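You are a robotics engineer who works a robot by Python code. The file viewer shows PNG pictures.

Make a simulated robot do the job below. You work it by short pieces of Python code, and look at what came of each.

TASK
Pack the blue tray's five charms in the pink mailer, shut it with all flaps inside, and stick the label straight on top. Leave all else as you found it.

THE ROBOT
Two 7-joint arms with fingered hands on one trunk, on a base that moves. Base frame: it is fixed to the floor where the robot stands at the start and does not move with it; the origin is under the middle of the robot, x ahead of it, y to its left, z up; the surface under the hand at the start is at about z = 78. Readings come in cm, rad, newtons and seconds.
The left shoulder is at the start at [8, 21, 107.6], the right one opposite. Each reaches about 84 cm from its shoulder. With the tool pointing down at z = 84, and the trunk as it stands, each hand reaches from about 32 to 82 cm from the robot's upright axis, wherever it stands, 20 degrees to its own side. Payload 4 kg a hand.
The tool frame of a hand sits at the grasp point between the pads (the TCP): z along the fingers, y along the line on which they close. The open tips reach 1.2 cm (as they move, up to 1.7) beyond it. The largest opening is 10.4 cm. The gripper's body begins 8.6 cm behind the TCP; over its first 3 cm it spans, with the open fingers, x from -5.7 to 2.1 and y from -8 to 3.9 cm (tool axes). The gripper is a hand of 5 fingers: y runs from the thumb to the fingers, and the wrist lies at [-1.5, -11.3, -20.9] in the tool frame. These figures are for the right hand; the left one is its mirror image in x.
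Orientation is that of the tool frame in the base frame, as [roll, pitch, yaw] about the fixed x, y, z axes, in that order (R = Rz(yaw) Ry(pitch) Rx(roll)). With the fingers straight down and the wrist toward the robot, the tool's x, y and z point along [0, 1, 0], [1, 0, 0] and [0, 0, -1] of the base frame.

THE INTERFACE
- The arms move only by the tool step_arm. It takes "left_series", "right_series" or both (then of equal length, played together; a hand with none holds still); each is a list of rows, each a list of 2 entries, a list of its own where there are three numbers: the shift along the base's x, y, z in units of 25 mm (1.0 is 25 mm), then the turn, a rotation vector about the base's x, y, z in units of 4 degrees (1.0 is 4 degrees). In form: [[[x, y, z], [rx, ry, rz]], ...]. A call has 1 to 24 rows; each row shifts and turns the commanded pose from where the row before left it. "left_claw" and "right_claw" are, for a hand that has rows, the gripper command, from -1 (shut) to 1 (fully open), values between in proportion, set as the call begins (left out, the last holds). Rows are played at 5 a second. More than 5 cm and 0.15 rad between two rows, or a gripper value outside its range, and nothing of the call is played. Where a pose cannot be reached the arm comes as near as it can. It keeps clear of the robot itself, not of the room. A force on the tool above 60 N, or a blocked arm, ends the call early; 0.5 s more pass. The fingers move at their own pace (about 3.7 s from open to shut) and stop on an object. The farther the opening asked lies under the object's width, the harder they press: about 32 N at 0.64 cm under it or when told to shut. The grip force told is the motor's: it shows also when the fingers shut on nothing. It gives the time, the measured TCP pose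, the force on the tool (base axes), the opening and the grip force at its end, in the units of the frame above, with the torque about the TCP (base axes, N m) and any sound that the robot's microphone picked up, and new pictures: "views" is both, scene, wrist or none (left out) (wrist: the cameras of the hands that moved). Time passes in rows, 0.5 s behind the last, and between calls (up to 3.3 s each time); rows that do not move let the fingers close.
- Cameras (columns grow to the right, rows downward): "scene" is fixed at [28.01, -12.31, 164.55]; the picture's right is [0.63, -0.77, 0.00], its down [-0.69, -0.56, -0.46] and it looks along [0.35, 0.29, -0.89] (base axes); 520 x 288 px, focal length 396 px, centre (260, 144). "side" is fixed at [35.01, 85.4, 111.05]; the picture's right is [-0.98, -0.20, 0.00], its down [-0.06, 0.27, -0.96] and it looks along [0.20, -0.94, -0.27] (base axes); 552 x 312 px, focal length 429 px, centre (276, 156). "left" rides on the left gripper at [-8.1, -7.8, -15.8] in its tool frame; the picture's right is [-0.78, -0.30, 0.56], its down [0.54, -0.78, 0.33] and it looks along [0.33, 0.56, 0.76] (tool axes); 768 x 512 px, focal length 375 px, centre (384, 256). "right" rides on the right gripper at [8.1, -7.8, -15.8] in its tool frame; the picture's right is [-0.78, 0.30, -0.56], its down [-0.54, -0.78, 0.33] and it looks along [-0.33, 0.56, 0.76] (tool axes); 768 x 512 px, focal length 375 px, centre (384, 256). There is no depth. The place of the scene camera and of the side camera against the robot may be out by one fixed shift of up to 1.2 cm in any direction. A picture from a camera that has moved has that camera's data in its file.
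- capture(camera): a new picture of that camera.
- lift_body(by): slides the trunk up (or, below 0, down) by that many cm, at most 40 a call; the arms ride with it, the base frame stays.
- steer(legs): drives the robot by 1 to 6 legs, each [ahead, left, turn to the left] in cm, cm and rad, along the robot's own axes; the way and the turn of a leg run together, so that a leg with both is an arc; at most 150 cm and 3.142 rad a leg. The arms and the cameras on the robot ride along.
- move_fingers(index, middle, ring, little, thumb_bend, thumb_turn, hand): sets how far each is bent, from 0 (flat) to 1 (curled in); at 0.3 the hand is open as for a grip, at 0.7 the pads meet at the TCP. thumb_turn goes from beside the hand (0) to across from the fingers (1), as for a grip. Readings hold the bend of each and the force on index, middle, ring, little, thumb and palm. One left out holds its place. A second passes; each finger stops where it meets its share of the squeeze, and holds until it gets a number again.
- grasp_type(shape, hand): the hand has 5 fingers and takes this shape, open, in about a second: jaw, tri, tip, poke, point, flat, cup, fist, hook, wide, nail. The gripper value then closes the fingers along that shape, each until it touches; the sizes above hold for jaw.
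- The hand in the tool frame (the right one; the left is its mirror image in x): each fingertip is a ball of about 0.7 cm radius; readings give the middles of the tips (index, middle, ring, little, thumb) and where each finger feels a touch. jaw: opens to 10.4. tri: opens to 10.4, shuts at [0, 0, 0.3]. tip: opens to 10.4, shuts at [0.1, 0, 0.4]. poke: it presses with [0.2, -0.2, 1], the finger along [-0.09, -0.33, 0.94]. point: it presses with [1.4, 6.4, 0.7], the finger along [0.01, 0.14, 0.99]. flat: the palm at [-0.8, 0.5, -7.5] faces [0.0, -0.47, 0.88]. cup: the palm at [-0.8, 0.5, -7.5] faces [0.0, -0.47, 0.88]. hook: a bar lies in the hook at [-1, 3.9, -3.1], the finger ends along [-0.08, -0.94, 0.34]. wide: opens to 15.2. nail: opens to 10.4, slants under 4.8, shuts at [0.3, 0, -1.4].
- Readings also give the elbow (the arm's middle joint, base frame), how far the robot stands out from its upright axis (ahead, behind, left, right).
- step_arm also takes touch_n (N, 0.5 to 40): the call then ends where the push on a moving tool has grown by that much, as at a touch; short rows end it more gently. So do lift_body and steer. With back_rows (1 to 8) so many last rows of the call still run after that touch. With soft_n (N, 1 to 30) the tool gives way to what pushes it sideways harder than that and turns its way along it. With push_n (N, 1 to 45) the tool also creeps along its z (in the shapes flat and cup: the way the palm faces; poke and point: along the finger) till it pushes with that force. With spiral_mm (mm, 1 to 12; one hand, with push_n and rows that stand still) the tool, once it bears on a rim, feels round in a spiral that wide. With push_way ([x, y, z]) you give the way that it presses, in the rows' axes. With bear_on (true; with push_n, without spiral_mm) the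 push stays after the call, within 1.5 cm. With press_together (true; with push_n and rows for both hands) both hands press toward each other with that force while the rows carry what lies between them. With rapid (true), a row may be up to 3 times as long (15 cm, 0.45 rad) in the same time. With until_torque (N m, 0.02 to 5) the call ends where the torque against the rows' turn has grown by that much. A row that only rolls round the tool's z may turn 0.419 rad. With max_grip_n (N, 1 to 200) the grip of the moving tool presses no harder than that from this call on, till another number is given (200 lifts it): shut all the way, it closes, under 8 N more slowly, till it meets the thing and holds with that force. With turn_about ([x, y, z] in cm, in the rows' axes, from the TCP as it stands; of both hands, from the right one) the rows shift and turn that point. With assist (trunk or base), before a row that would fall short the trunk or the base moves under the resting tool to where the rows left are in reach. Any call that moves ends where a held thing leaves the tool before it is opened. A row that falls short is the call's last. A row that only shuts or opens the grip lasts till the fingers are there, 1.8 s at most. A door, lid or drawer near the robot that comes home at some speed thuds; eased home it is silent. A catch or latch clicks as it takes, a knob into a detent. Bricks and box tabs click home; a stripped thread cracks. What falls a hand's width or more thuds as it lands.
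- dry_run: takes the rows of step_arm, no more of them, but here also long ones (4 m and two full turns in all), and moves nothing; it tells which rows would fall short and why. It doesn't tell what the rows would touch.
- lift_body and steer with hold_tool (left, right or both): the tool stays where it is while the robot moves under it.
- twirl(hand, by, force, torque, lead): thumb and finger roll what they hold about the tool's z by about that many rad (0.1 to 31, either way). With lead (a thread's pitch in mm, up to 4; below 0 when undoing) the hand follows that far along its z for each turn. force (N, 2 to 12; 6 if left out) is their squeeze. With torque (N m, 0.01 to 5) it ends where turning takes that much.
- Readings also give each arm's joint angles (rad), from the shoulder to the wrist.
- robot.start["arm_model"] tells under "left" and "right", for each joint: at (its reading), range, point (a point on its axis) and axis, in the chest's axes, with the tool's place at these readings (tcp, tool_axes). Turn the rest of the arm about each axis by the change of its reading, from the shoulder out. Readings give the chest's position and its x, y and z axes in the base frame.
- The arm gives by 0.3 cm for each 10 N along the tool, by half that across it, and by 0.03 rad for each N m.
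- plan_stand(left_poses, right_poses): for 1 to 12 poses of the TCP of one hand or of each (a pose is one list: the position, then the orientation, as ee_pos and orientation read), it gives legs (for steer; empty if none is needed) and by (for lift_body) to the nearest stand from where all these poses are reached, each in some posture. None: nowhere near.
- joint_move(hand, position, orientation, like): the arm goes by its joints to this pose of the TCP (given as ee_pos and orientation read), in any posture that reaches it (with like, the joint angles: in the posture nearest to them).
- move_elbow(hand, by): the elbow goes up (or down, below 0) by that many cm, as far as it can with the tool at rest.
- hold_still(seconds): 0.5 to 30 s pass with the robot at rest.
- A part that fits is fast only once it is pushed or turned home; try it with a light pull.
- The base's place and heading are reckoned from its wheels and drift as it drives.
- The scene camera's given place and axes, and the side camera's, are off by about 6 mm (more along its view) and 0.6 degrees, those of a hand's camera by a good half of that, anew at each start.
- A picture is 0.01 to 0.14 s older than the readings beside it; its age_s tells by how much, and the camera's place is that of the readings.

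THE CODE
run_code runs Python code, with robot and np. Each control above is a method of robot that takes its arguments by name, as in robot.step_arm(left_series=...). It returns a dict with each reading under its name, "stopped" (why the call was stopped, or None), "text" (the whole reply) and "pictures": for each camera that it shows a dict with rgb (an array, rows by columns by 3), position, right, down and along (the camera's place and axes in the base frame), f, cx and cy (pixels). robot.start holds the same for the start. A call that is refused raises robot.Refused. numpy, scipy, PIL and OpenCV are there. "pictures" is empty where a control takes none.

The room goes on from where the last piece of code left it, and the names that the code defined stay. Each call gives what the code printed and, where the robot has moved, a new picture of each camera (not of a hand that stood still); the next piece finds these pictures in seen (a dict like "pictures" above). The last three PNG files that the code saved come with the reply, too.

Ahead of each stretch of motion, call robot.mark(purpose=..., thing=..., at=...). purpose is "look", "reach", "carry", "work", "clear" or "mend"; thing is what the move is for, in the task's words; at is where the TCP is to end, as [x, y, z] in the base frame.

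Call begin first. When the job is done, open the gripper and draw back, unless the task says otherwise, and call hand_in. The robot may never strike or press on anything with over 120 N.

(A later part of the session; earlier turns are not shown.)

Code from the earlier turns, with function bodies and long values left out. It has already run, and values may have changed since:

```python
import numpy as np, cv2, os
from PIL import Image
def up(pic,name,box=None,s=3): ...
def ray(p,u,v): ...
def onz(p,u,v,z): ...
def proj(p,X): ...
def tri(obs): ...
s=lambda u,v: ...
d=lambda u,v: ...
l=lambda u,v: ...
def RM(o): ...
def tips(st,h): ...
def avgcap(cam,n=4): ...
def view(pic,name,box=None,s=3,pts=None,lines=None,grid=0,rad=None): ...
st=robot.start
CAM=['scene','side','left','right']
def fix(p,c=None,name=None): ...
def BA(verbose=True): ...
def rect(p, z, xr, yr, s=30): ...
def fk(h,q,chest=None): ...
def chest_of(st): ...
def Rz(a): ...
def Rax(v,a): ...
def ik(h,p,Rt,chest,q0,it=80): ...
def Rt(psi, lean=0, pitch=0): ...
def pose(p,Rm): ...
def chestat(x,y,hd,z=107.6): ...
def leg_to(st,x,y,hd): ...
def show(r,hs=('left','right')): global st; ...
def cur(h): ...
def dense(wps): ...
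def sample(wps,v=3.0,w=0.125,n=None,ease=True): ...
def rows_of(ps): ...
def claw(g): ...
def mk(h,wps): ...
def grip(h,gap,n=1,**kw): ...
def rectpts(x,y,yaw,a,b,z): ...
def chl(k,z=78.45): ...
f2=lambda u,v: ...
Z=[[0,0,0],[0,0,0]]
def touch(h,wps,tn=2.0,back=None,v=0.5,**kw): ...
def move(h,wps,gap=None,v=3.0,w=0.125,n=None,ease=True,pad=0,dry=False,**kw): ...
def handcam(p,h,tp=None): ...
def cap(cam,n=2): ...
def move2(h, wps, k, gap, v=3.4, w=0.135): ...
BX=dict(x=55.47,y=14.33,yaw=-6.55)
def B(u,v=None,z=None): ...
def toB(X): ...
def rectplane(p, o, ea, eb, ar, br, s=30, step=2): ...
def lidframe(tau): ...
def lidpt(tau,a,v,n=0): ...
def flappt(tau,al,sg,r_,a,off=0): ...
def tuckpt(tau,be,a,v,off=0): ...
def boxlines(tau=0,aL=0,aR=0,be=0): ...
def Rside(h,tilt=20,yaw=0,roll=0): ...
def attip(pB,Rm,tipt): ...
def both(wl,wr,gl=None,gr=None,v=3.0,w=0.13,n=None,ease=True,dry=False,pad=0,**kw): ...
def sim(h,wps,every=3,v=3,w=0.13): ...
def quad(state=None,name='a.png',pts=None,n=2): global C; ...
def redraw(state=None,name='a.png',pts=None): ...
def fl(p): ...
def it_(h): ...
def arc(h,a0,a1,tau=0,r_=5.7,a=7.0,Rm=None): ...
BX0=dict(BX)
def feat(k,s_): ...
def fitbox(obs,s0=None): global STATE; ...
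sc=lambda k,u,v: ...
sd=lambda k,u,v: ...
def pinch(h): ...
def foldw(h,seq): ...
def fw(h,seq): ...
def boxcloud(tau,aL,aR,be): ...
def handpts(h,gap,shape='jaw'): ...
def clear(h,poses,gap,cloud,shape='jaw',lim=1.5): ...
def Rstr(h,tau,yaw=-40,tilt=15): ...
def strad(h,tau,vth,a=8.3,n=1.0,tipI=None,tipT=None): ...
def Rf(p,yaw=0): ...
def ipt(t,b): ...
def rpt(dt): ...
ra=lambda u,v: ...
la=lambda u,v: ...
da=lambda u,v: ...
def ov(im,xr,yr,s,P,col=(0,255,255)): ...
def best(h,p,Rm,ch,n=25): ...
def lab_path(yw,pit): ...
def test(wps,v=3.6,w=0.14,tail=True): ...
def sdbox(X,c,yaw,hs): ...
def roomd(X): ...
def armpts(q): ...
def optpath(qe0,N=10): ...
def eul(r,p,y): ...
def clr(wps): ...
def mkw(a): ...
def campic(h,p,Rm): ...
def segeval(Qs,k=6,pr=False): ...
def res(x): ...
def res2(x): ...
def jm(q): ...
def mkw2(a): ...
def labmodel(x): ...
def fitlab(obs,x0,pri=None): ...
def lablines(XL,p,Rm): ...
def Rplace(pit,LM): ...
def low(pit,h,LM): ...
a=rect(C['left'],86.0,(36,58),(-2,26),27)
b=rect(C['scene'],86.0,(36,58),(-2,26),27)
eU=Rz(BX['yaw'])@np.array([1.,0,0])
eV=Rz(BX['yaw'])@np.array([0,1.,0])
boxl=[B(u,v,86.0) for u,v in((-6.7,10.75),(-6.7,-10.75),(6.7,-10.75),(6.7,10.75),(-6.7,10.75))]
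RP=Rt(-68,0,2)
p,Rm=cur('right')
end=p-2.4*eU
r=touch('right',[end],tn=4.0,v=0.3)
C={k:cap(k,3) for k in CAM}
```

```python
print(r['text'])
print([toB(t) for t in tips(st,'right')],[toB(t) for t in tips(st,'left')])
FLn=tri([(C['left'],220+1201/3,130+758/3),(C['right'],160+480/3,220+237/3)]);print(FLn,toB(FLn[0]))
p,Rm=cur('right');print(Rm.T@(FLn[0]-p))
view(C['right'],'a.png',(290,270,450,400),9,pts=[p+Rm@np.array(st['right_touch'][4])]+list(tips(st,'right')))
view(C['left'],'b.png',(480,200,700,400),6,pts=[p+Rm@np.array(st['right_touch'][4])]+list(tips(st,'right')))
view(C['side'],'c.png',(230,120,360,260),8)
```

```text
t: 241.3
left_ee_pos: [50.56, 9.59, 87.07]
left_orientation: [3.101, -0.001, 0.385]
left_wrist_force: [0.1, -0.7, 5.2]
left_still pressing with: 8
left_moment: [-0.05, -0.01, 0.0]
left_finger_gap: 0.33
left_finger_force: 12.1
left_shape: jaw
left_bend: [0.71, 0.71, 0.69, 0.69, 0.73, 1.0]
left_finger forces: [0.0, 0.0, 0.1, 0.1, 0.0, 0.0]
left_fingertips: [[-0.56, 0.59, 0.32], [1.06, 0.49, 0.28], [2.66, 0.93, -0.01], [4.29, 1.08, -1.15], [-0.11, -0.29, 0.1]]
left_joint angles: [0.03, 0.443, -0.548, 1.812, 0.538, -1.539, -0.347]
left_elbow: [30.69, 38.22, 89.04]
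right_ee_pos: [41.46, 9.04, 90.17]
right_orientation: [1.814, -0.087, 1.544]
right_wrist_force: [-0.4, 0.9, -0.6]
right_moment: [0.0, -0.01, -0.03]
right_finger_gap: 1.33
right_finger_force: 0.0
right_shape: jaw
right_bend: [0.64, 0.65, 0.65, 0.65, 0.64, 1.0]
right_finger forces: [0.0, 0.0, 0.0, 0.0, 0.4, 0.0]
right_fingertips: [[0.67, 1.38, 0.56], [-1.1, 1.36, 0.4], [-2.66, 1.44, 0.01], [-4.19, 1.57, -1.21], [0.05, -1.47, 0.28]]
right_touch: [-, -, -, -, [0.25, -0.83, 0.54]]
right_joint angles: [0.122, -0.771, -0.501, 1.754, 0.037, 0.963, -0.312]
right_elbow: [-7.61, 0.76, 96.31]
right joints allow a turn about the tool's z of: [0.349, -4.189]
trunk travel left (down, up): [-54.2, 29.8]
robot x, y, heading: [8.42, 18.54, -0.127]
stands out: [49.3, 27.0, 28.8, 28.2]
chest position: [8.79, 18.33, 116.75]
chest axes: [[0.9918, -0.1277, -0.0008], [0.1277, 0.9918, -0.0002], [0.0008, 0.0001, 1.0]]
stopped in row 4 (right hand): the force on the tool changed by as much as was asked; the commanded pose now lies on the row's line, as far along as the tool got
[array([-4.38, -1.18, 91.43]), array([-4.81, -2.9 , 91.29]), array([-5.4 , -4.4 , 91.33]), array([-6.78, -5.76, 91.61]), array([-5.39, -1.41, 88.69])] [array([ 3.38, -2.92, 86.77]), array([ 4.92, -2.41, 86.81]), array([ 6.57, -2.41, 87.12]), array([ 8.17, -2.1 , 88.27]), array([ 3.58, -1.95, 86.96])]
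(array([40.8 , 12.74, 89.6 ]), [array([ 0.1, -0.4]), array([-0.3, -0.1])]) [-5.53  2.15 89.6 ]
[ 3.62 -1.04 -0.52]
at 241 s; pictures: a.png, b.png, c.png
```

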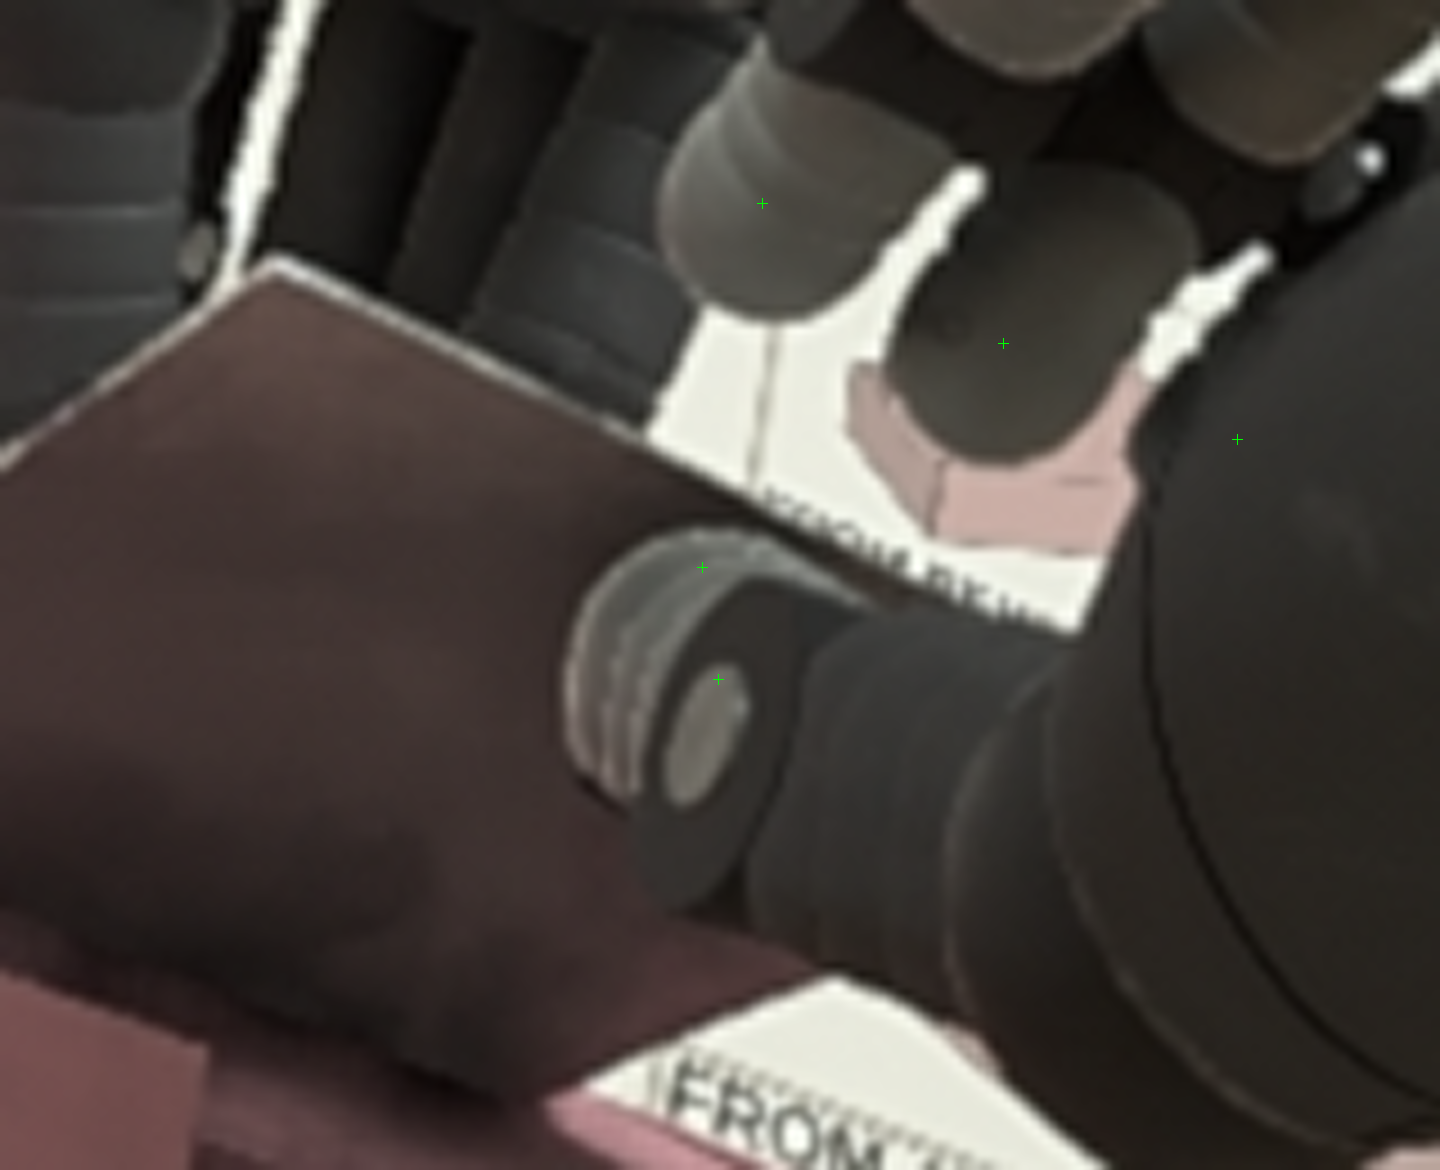

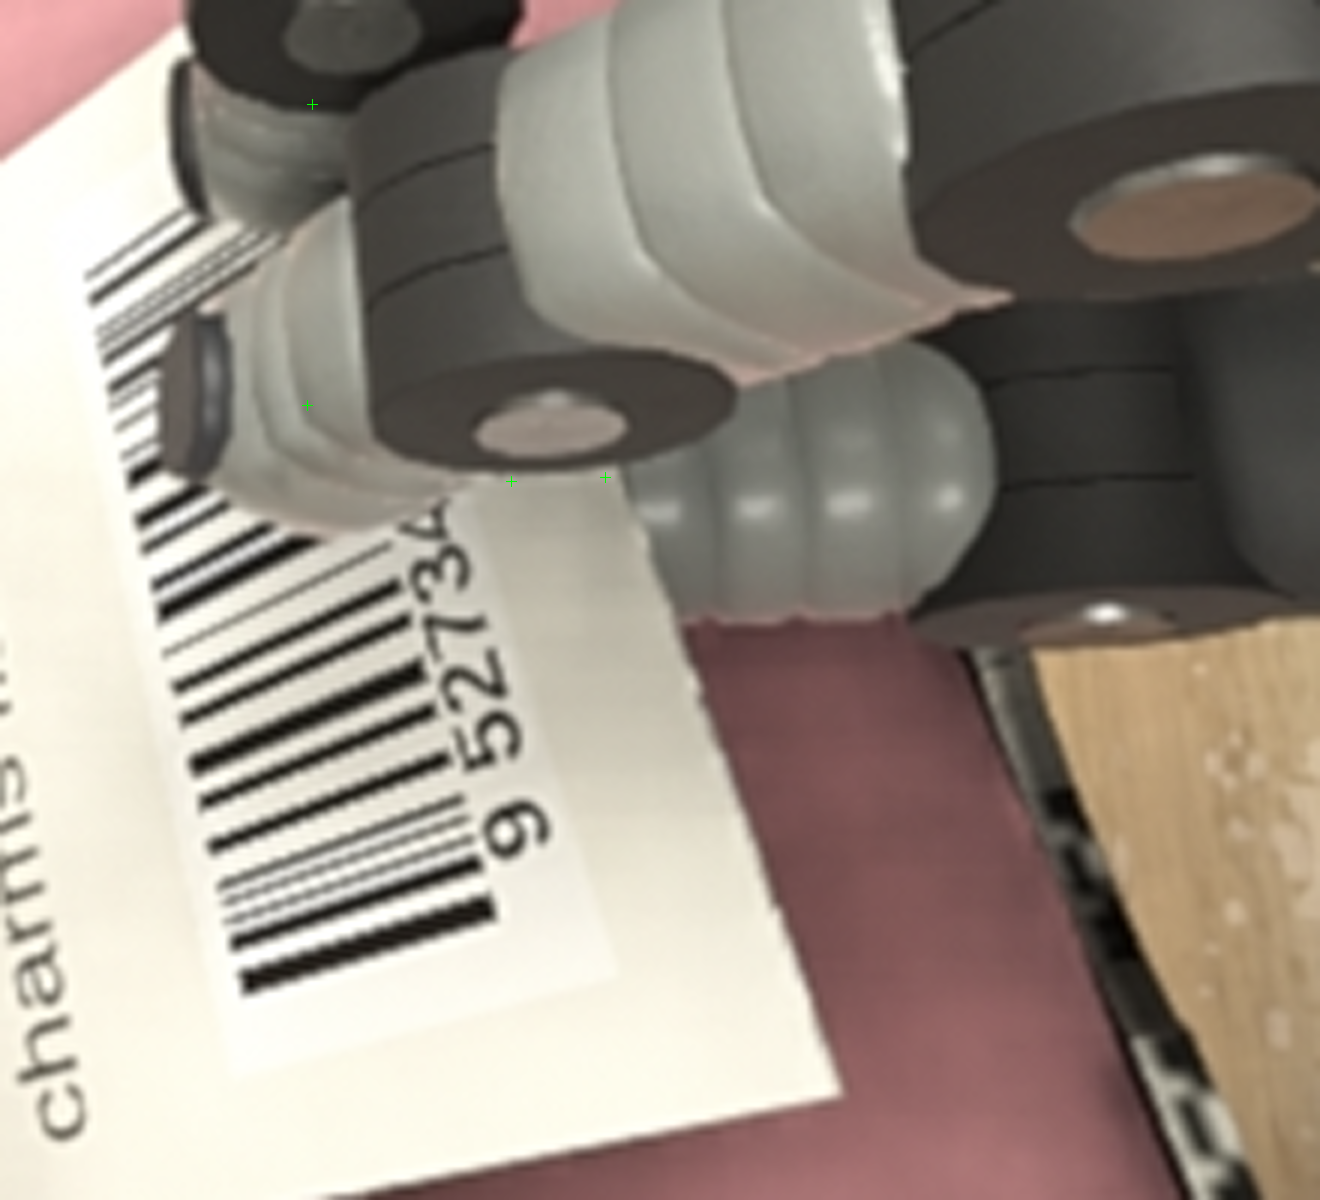

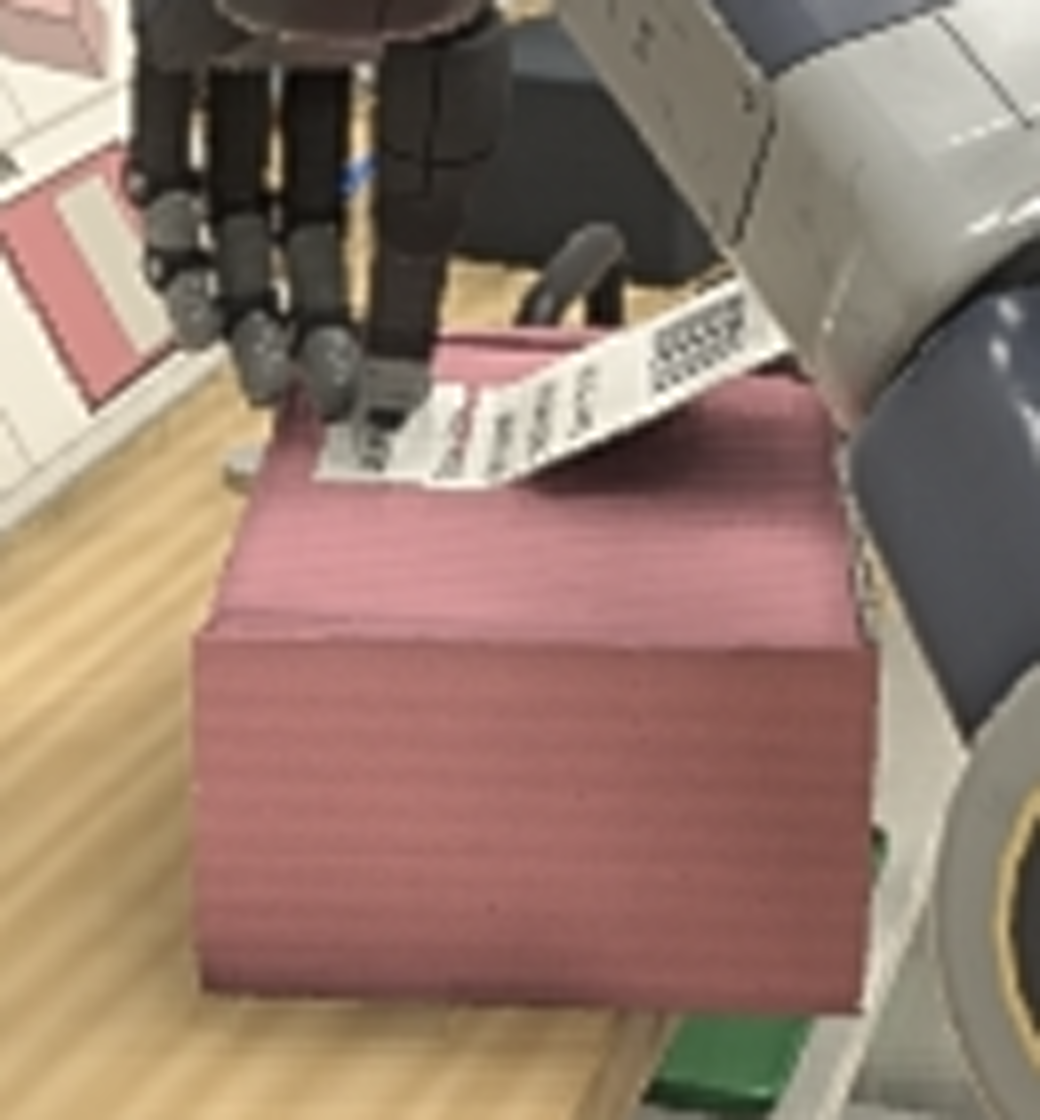

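```python
p,Rm=cur('right');end=p-2.0*eU
robot.mark(purpose='mend',thing='label',at=end.tolist())
r=robot.step_arm(left_series=[Z]*4,push_n=13,push_way=[0,0,-1],bear_on=True);show(r,('left',))
r=touch('right',[end],tn=8.0,v=0.25)
C={k:cap(k,3) for k in CAM}
print(st['left_wrist_force'],st['left_ee_pos'],st['right_fingertips'][4],r.get('right_touch'))
view(C['left'],'a.png',(220,130,720,512),3,lines=[boxl]);view(C['right'],'b.png',(160,220,520,480),3,lines=[boxl[:2]]);view(C['side'],'c.png',(230,120,360,260),6)
```

```text
t 242.7 stopped None base [8.42, 18.54, -0.127] chest [8.61, 18.27, 116.7]
  > left joints allow a turn about the tool's z of: [3.142, -1.571]
  left [50.44, 9.53, 87.28] [3.096, -0.005, 0.384] F [-0.1, -1.7, 13.8] gap 0.15 grip 0.0 [2.0, 3.0, 0.1, 0.0, 9.1, 0.0] 
     q [0.03, 0.443, -0.548, 1.813, 0.538, -1.534, -0.349] elb [30.69, 38.22, 89.04]
t 245.6 stopped None base [8.42, 18.54, -0.127] chest [8.6, 18.25, 116.7]
  > right joints allow a turn about the tool's z of: [0.349, -3.665]
  right [39.64, 8.92, 90.05] [1.812, -0.088, 1.544] F [0.5, 0.0, -0.6] gap 1.27 grip 0.0 [0.1, 0.0, 0.1, 0.1, 0.0, 0.0] 
     q [0.091, -0.826, -0.478, 1.766, 0.03, 1.011, -0.309] elb [-9.02, 0.69, 97.83]
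[1.2, -3.4, 14.2] [50.53, 9.42, 87.41] [-0.05, -1.47, 0.26] None
at 246 s; pictures: scene, right, side, a.png, b.png, c.png
```

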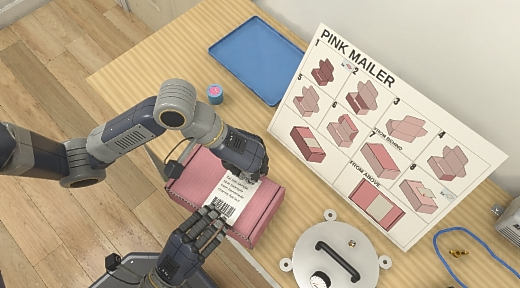

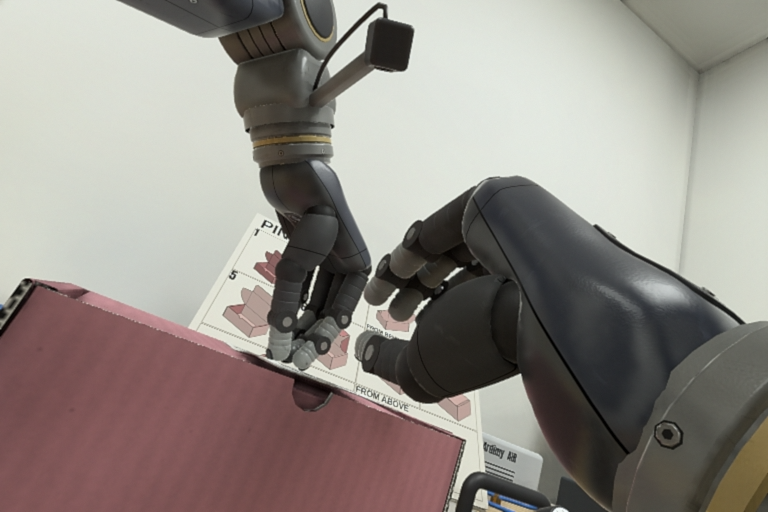

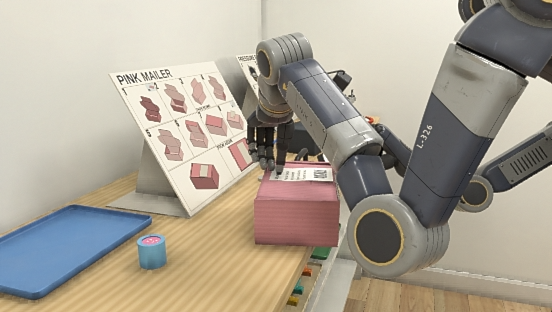

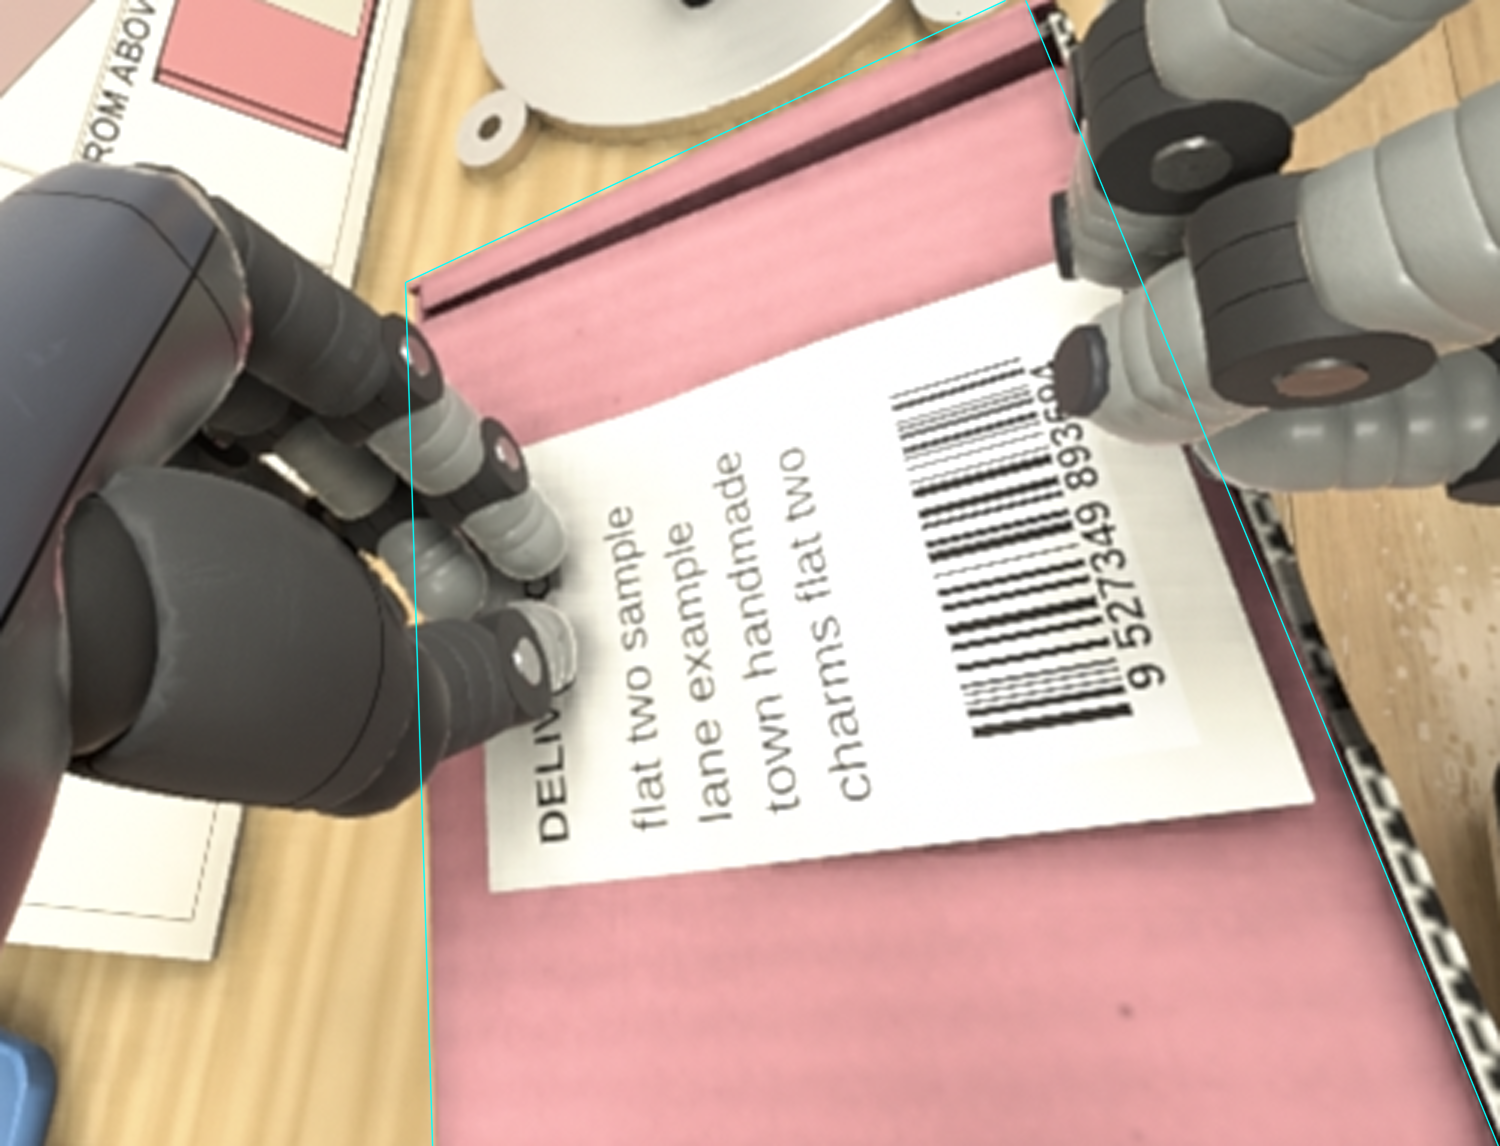

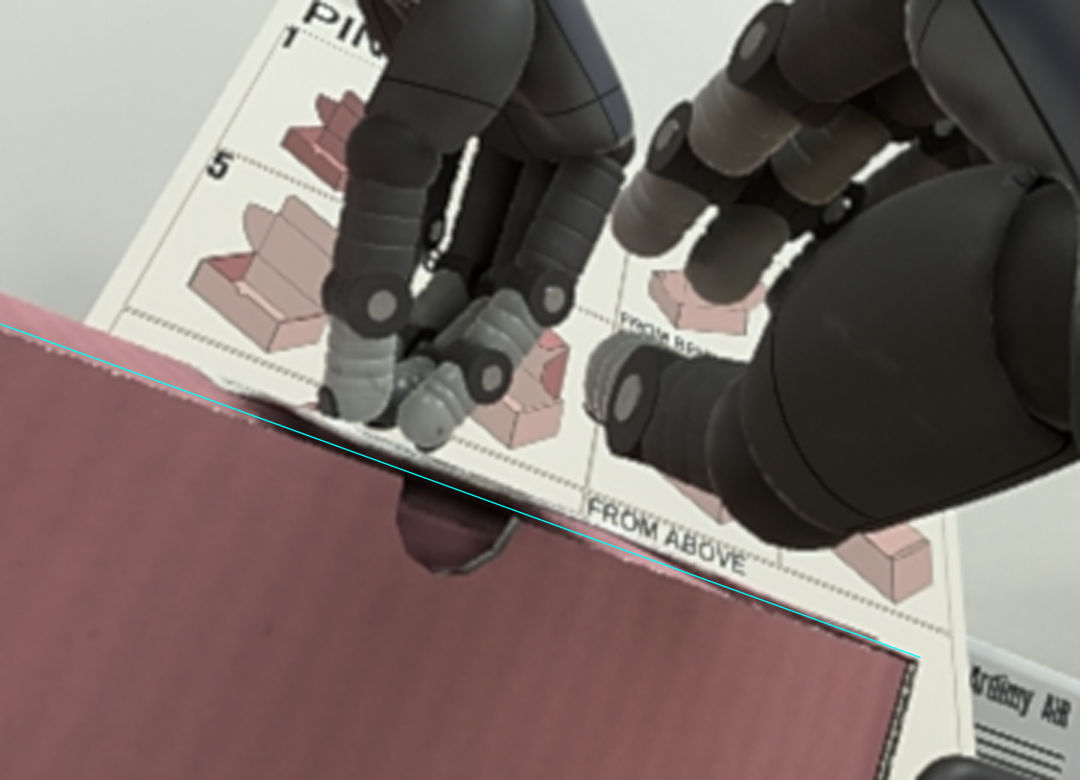

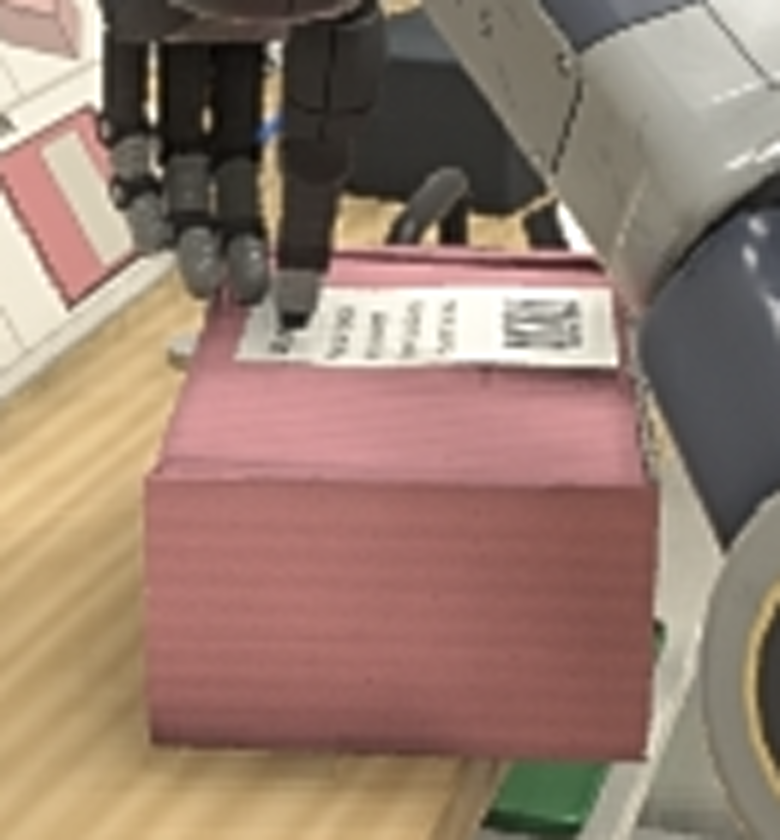

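```python
BX.update(x=46.35,y=11.2,yaw=7.4)
pl,Rl=cur('left');RP=Rt(-68,0,-1)
robot.mark(purpose='work',thing='label',at=B(-0.7,-2.0,86.9).tolist())
move('left',[pl+[0,0,0.9],(B(-0.2,-2.0,88.3),RP),B(-0.7,-2.0,87.5)],v=1.2)
r=robot.step_arm(left_series=[Z]*7,push_n=8,push_way=[0,0,-1]);show(r,('left',))
pl,Rl=cur('left');p_off=np.array(toB(pl));print(p_off)
goal=np.array([54.9,14.3,0])+Rz(-3)@np.array([p_off[0],p_off[1],0])+[0,0,pl[2]]
robot.mark(purpose='mend',thing='pink mailer',at=goal.tolist())
move('left',[(goal,Rz(-10.4)@Rl)],v=0.8,w=.03,push_n=6,push_way=[0,0,-1])
C={k:cap(k,3) for k in CAM}
a=rect(C['left'],86.0,(42,66),(0,28),26);b=rect(C['scene'],86.0,(42,66),(0,28),26)
Image.fromarray(np.hstack([a,b])).save('a.png');view(C['side'],'c.png',(170,120,360,260),5)
```

```text
t 247.3 stopped None base [8.43, 18.54, -0.127] chest [8.75, 18.25, 116.66]
  > left joints allow a turn about the tool's z of: [3.316, -1.396]
  left [46.06, 9.33, 87.13] [-3.126, 0.006, 0.386] F [1.3, -0.3, 8.2] gap 0.24 grip 0.0 [6.2, 0.7, 0.0, 0.0, 1.4, 0.0] 
     q [-0.019, 0.394, -0.592, 1.913, 0.461, -1.62, -0.244] elb [29.48, 37.75, 88.48]
t 249.2 stopped None base [8.42, 18.54, -0.127] chest [8.73, 18.24, 116.64]
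  > left joints allow a turn about the tool's z of: [3.316, -1.396]
  left [46.01, 9.28, 87.12] [-3.126, 0.004, 0.384] F [1.0, -0.8, 8.5] gap 0.3 grip 0.0 [0.9, 6.3, 0.0, 0.0, 0.9, 0.0] 
     q [-0.019, 0.394, -0.593, 1.913, 0.459, -1.62, -0.244] elb [29.48, 37.75, 88.48]
[-0.58 -1.86 87.12]
t 252.3 stopped None base [8.43, 18.54, -0.127] chest [8.72, 18.28, 116.63]
  > left joints allow a turn about the tool's z of: [2.618, -4.014]
  left [54.18, 12.52, 86.96] [-3.118, 0.005, 0.198] F [0.3, -0.3, 0.7] gap 0.24 grip 0.1 [0.0, 0.0, 0.0, 0.0, 0.1, 0.0] 
     q [0.087, 0.581, -0.497, 1.63, 0.721, -1.641, -0.602] elb [34.36, 38.12, 90.82]
at 252 s; pictures: scene, left, side, a.png, c.png
```

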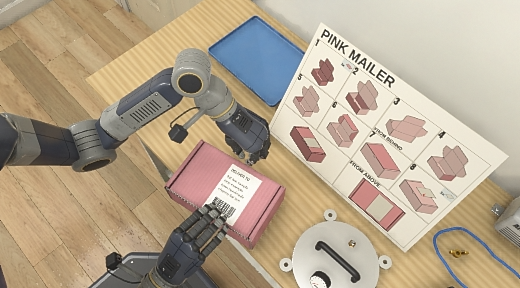

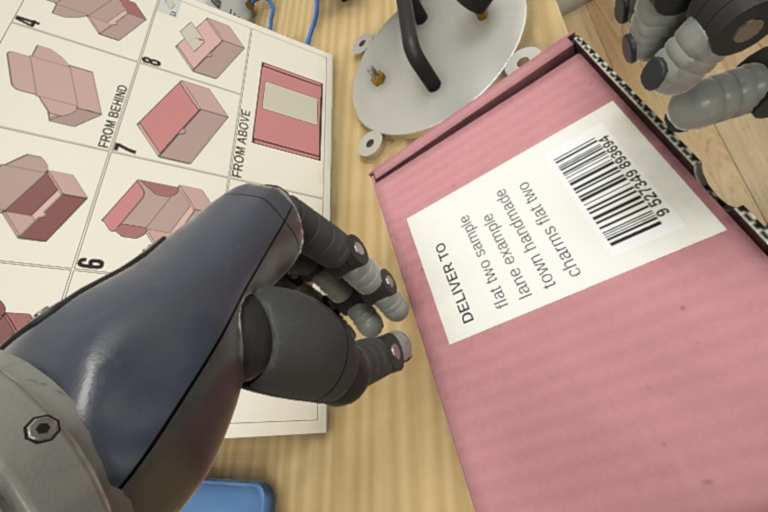

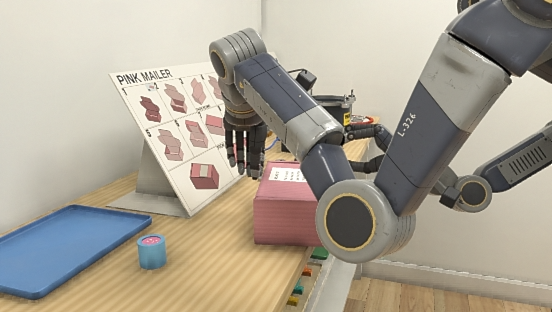

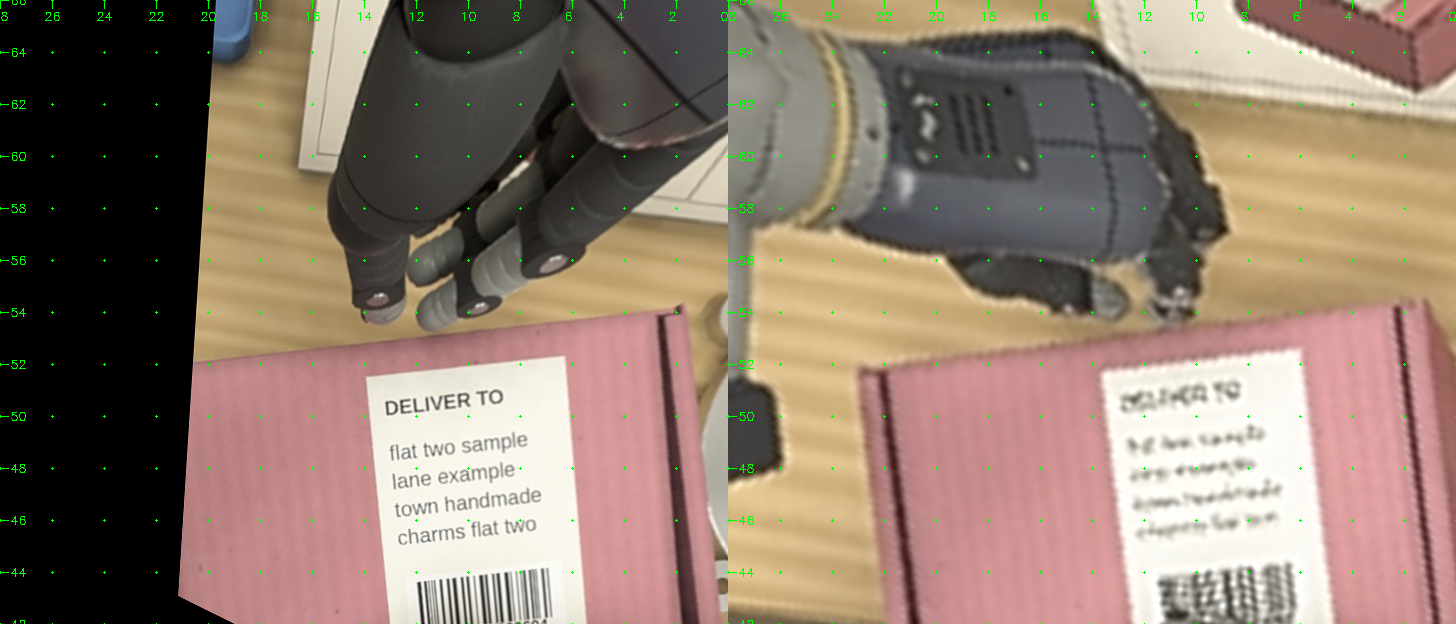

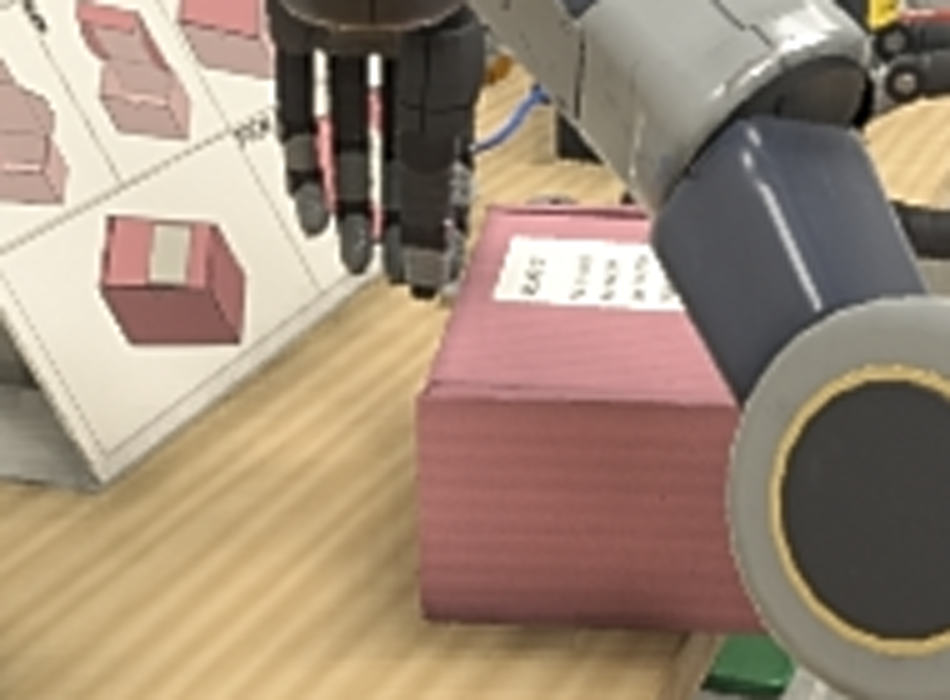

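```python
BX.update(x=46.4,y=11.25,yaw=6.4)
eU=Rz(BX['yaw'])@np.array([1.,0,0]);eV=Rz(BX['yaw'])@np.array([0,1.,0])
boxl=[B(u,v,86.0) for u,v in((-6.7,10.75),(-6.7,-10.75),(6.7,-10.75),(6.7,10.75),(-6.7,10.75))]
a=rect(C['left'],86.0,(36,58),(-2,26),27);b=rect(C['scene'],86.0,(36,58),(-2,26),27)
for im in(a,b): ov(im,(36,58),(-2,26),27,boxl)
Image.fromarray(np.hstack([a,b])).save('a.png')
p,Rm=cur('right');tipi=np.array([0.3,1.38,0.52])
Ra=Rt(6,0,62);Rb=Rt(0,0,62)
Pa=B(-7.8,0,83.3)-Ra@tipi;Pb=np.array([47.5,14.6,83.3])-Rb@tipi
wdown=[(np.array([Pa[0]-.2,Pa[1]-.7,88.3]),Rt(2,0,70)),(Pa,Ra)]
print(Pa,Pb)
move('right',wdown+[(Pb,Rb),(np.array([41,5,88]),Rt(0,0,62))],dry=True)
clear('right',sample(mk('right',wdown),1.0),1.3,{'walls':boxcloud(90,90,90,90)['walls']},lim=.9)
nm_,hp_,rad_=handpts('right',1.3);X=Pb+hp_@Rb.T;print((roomd(X)['table']-rad_).min())
```

```text
[37.58  9.97 82.33] [46.39 14.3  82.33]
13 every row is in reach
right fingertips at the last pose, as now bent (base frame): [[41.8, 5.5, 89.0], [41.7, 3.8, 89.0], [41.4, 2.2, 89.3], [40.5, 0.7, 90.0], [40.3, 4.9, 86.6]]
right 8 [-9.1  -0.56 85.08] ['walls:idx 0.8']
right 9 [-9.05 -0.47 84.17] ['walls:idx 0.7']
right 10 [-8.99 -0.38 83.26] ['walls:idx 0.6', 'table 0.5']
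right 11 [-8.94 -0.32 82.63] ['walls:idx 0.6', 'table 0.1']
right 12 [-8.91 -0.29 82.33] ['walls:idx 0.5', 'table -0.1']
2.0166920768061716
at 252 s; pictures: scene, side, a.png
```

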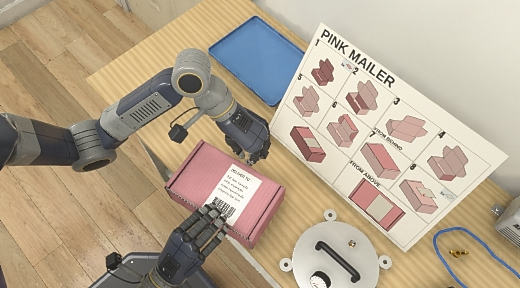

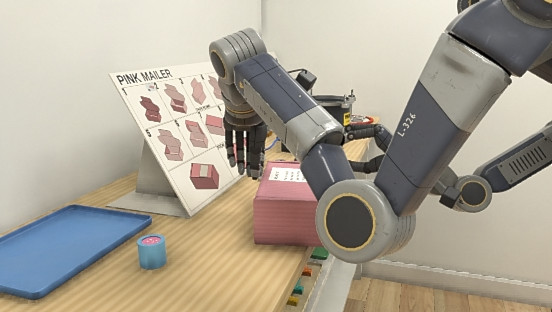

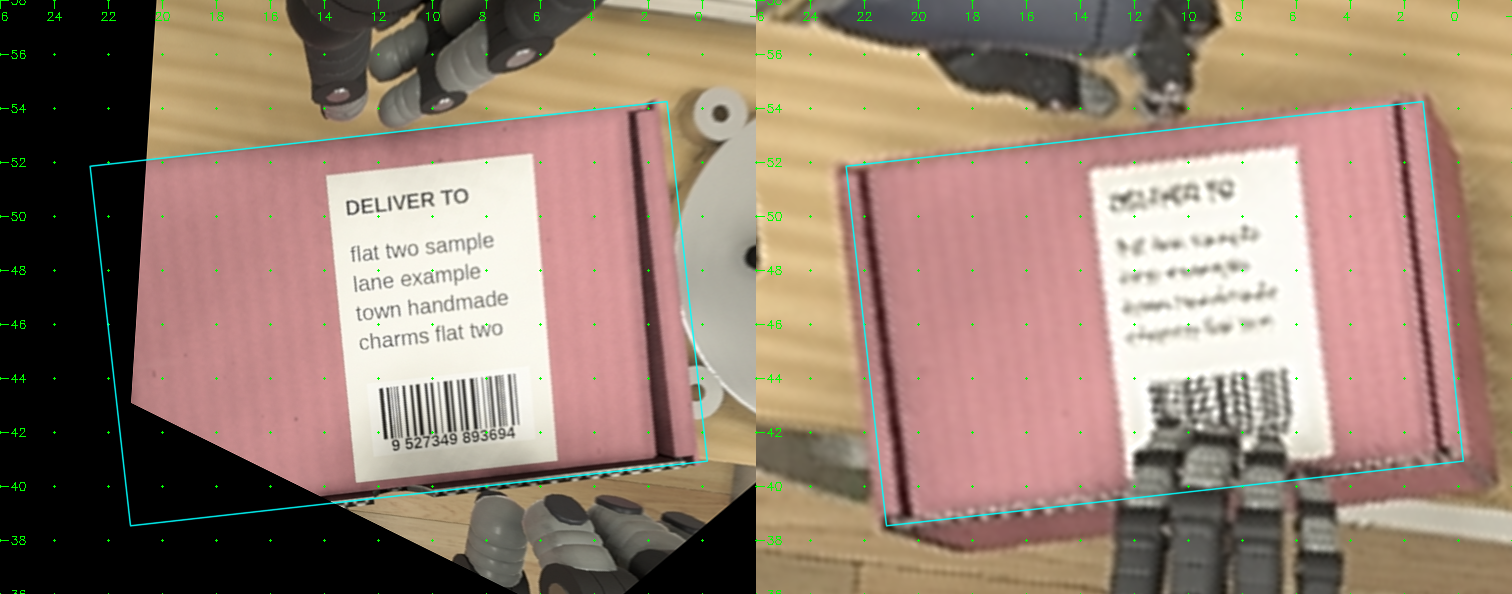

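```python
pl,Rl=cur('left')
Pa=Pa-0.2*eU+0.15*eV;wdown[-1]=(Pa,Ra)
robot.mark(purpose='mend',thing='pink mailer',at=Pb.tolist())
both([pl+[0.3,0,2.0]],wdown,v=1.8,w=.08)
Pm=Pa+(Pb-Pa)*.6
move('right',[(Pm,Rt(2.5,0,62))],v=0.9)
def look(xr=(38,64),yr=(0,28)):
    global C
    C={k:cap(k,3) for k in CAM}
    a=rect(C['left'],86.0,xr,yr,27);b=rect(C['scene'],86.0,xr,yr,27)
    for im in(a,b): ov(im,xr,yr,27,rectpts(BX0['x'],BX0['y'],BX0['yaw'],13.4,21.5,86))
    Image.fromarray(np.hstack([a,b])).save('a.png')
look()
```

```text
t 254.8 stopped None base [8.42, 18.54, -0.127] chest [8.69, 18.26, 116.64]
  > left joints allow a turn about the tool's z of: [2.618, -1.745]
  > right joints allow a turn about the tool's z of: [0.524, -1.92]
  left [54.51, 12.36, 89.02] [-3.118, 0.006, 0.198] F [-0.4, 0.4, -0.2] gap 0.27 grip 0.1 [0.0, 0.1, 0.0, 0.0, 0.1, 0.0] 
     q [0.079, 0.634, -0.483, 1.637, 0.742, -1.682, -0.571] elb [35.74, 38.21, 91.64]
  right [37.17, 10.15, 82.39] [2.053, -0.002, 1.68] F [-0.3, 0.9, -1.2] gap 1.27 grip 0.0 [0.0, 0.0, 0.0, 0.0, 0.0, 0.1] 
     q [-0.035, -0.867, -0.358, 1.728, -0.012, 0.846, -0.264] elb [-10.19, -1.88, 98.71]
t 256.9 stopped None base [8.42, 18.54, -0.127] chest [8.7, 18.28, 116.64]
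  > right joints allow a turn about the tool's z of: [0.175, -1.745]
  right [42.5, 12.74, 82.28] [2.062, 0.003, 1.614] F [-1.1, 0.5, -0.2] gap 1.46 grip 0.1 [0.1, 0.9, 0.0, 0.0, 0.0, 0.1] 
     q [0.185, -0.738, -0.552, 1.663, 0.016, 0.738, -0.382] elb [-6.92, 1.9, 95.83]
at 257 s; pictures: scene, right, left, side, a.png
```

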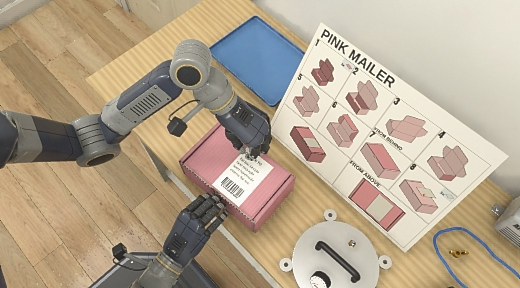

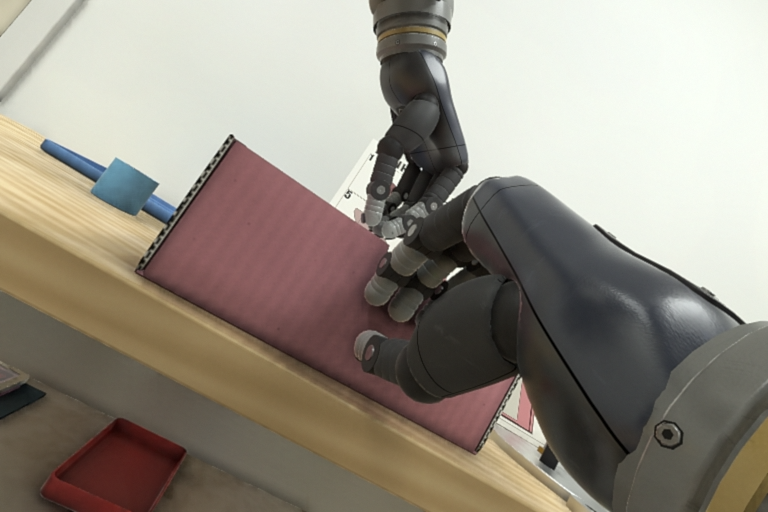

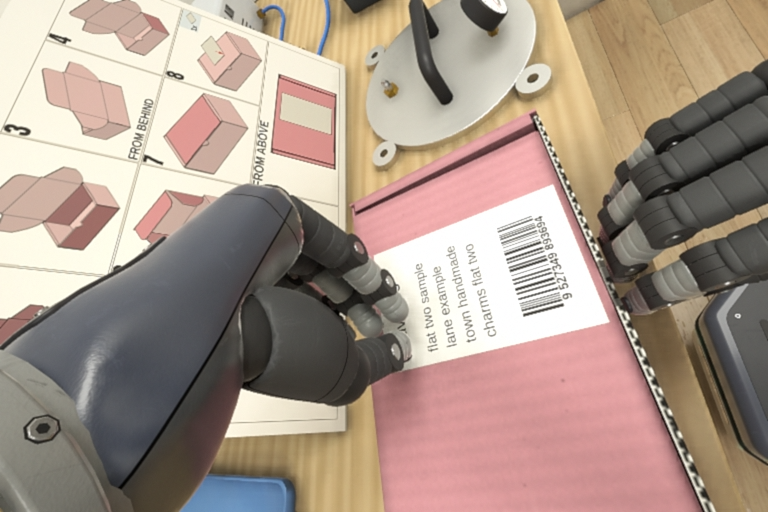

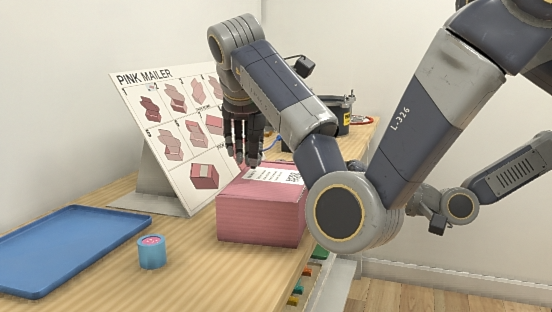

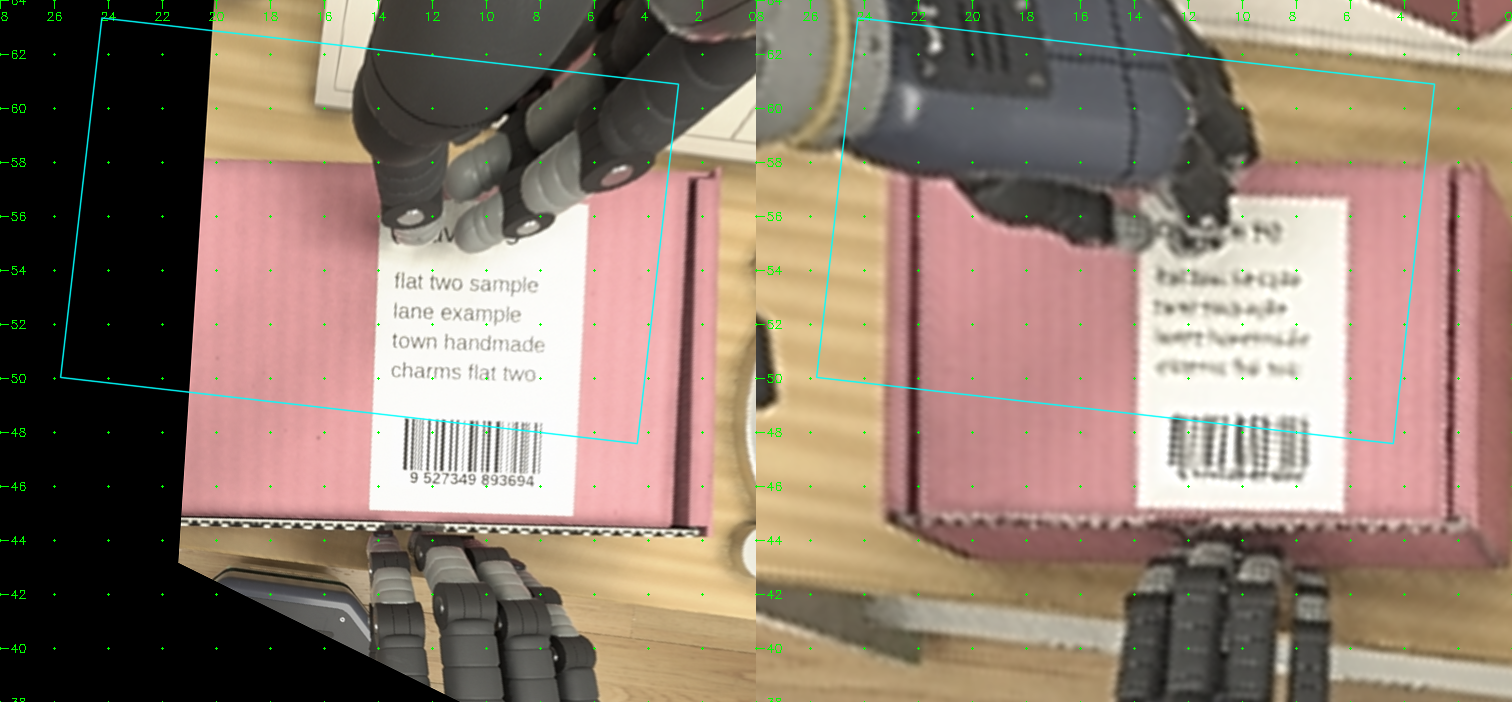

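```python
p,Rm=cur('right');end=p+[3.9,1.7,0]
robot.mark(purpose='mend',thing='pink mailer',at=end.tolist())
move('right',[(end,Rt(-3,0,62))],v=0.9)
look((42,66),(0,28))
view(C['side'],'c.png',(170,120,360,260),6)
```

```text
t 258.6 stopped None base [8.42, 18.54, -0.127] chest [8.73, 18.29, 116.61]
  > right joints allow a turn about the tool's z of: [0.0, -4.014]
  right [46.76, 14.28, 82.36] [2.06, -0.001, 1.516] F [-0.2, 0.8, -0.2] gap 1.43 grip 0.1 [0.1, 0.1, 0.0, 0.1, 0.0, 0.1] 
     q [0.415, -0.66, -0.778, 1.564, 0.129, 0.733, -0.564] elb [-3.51, 5.23, 93.87]
at 259 s; pictures: scene, right, side, a.png, c.png
```

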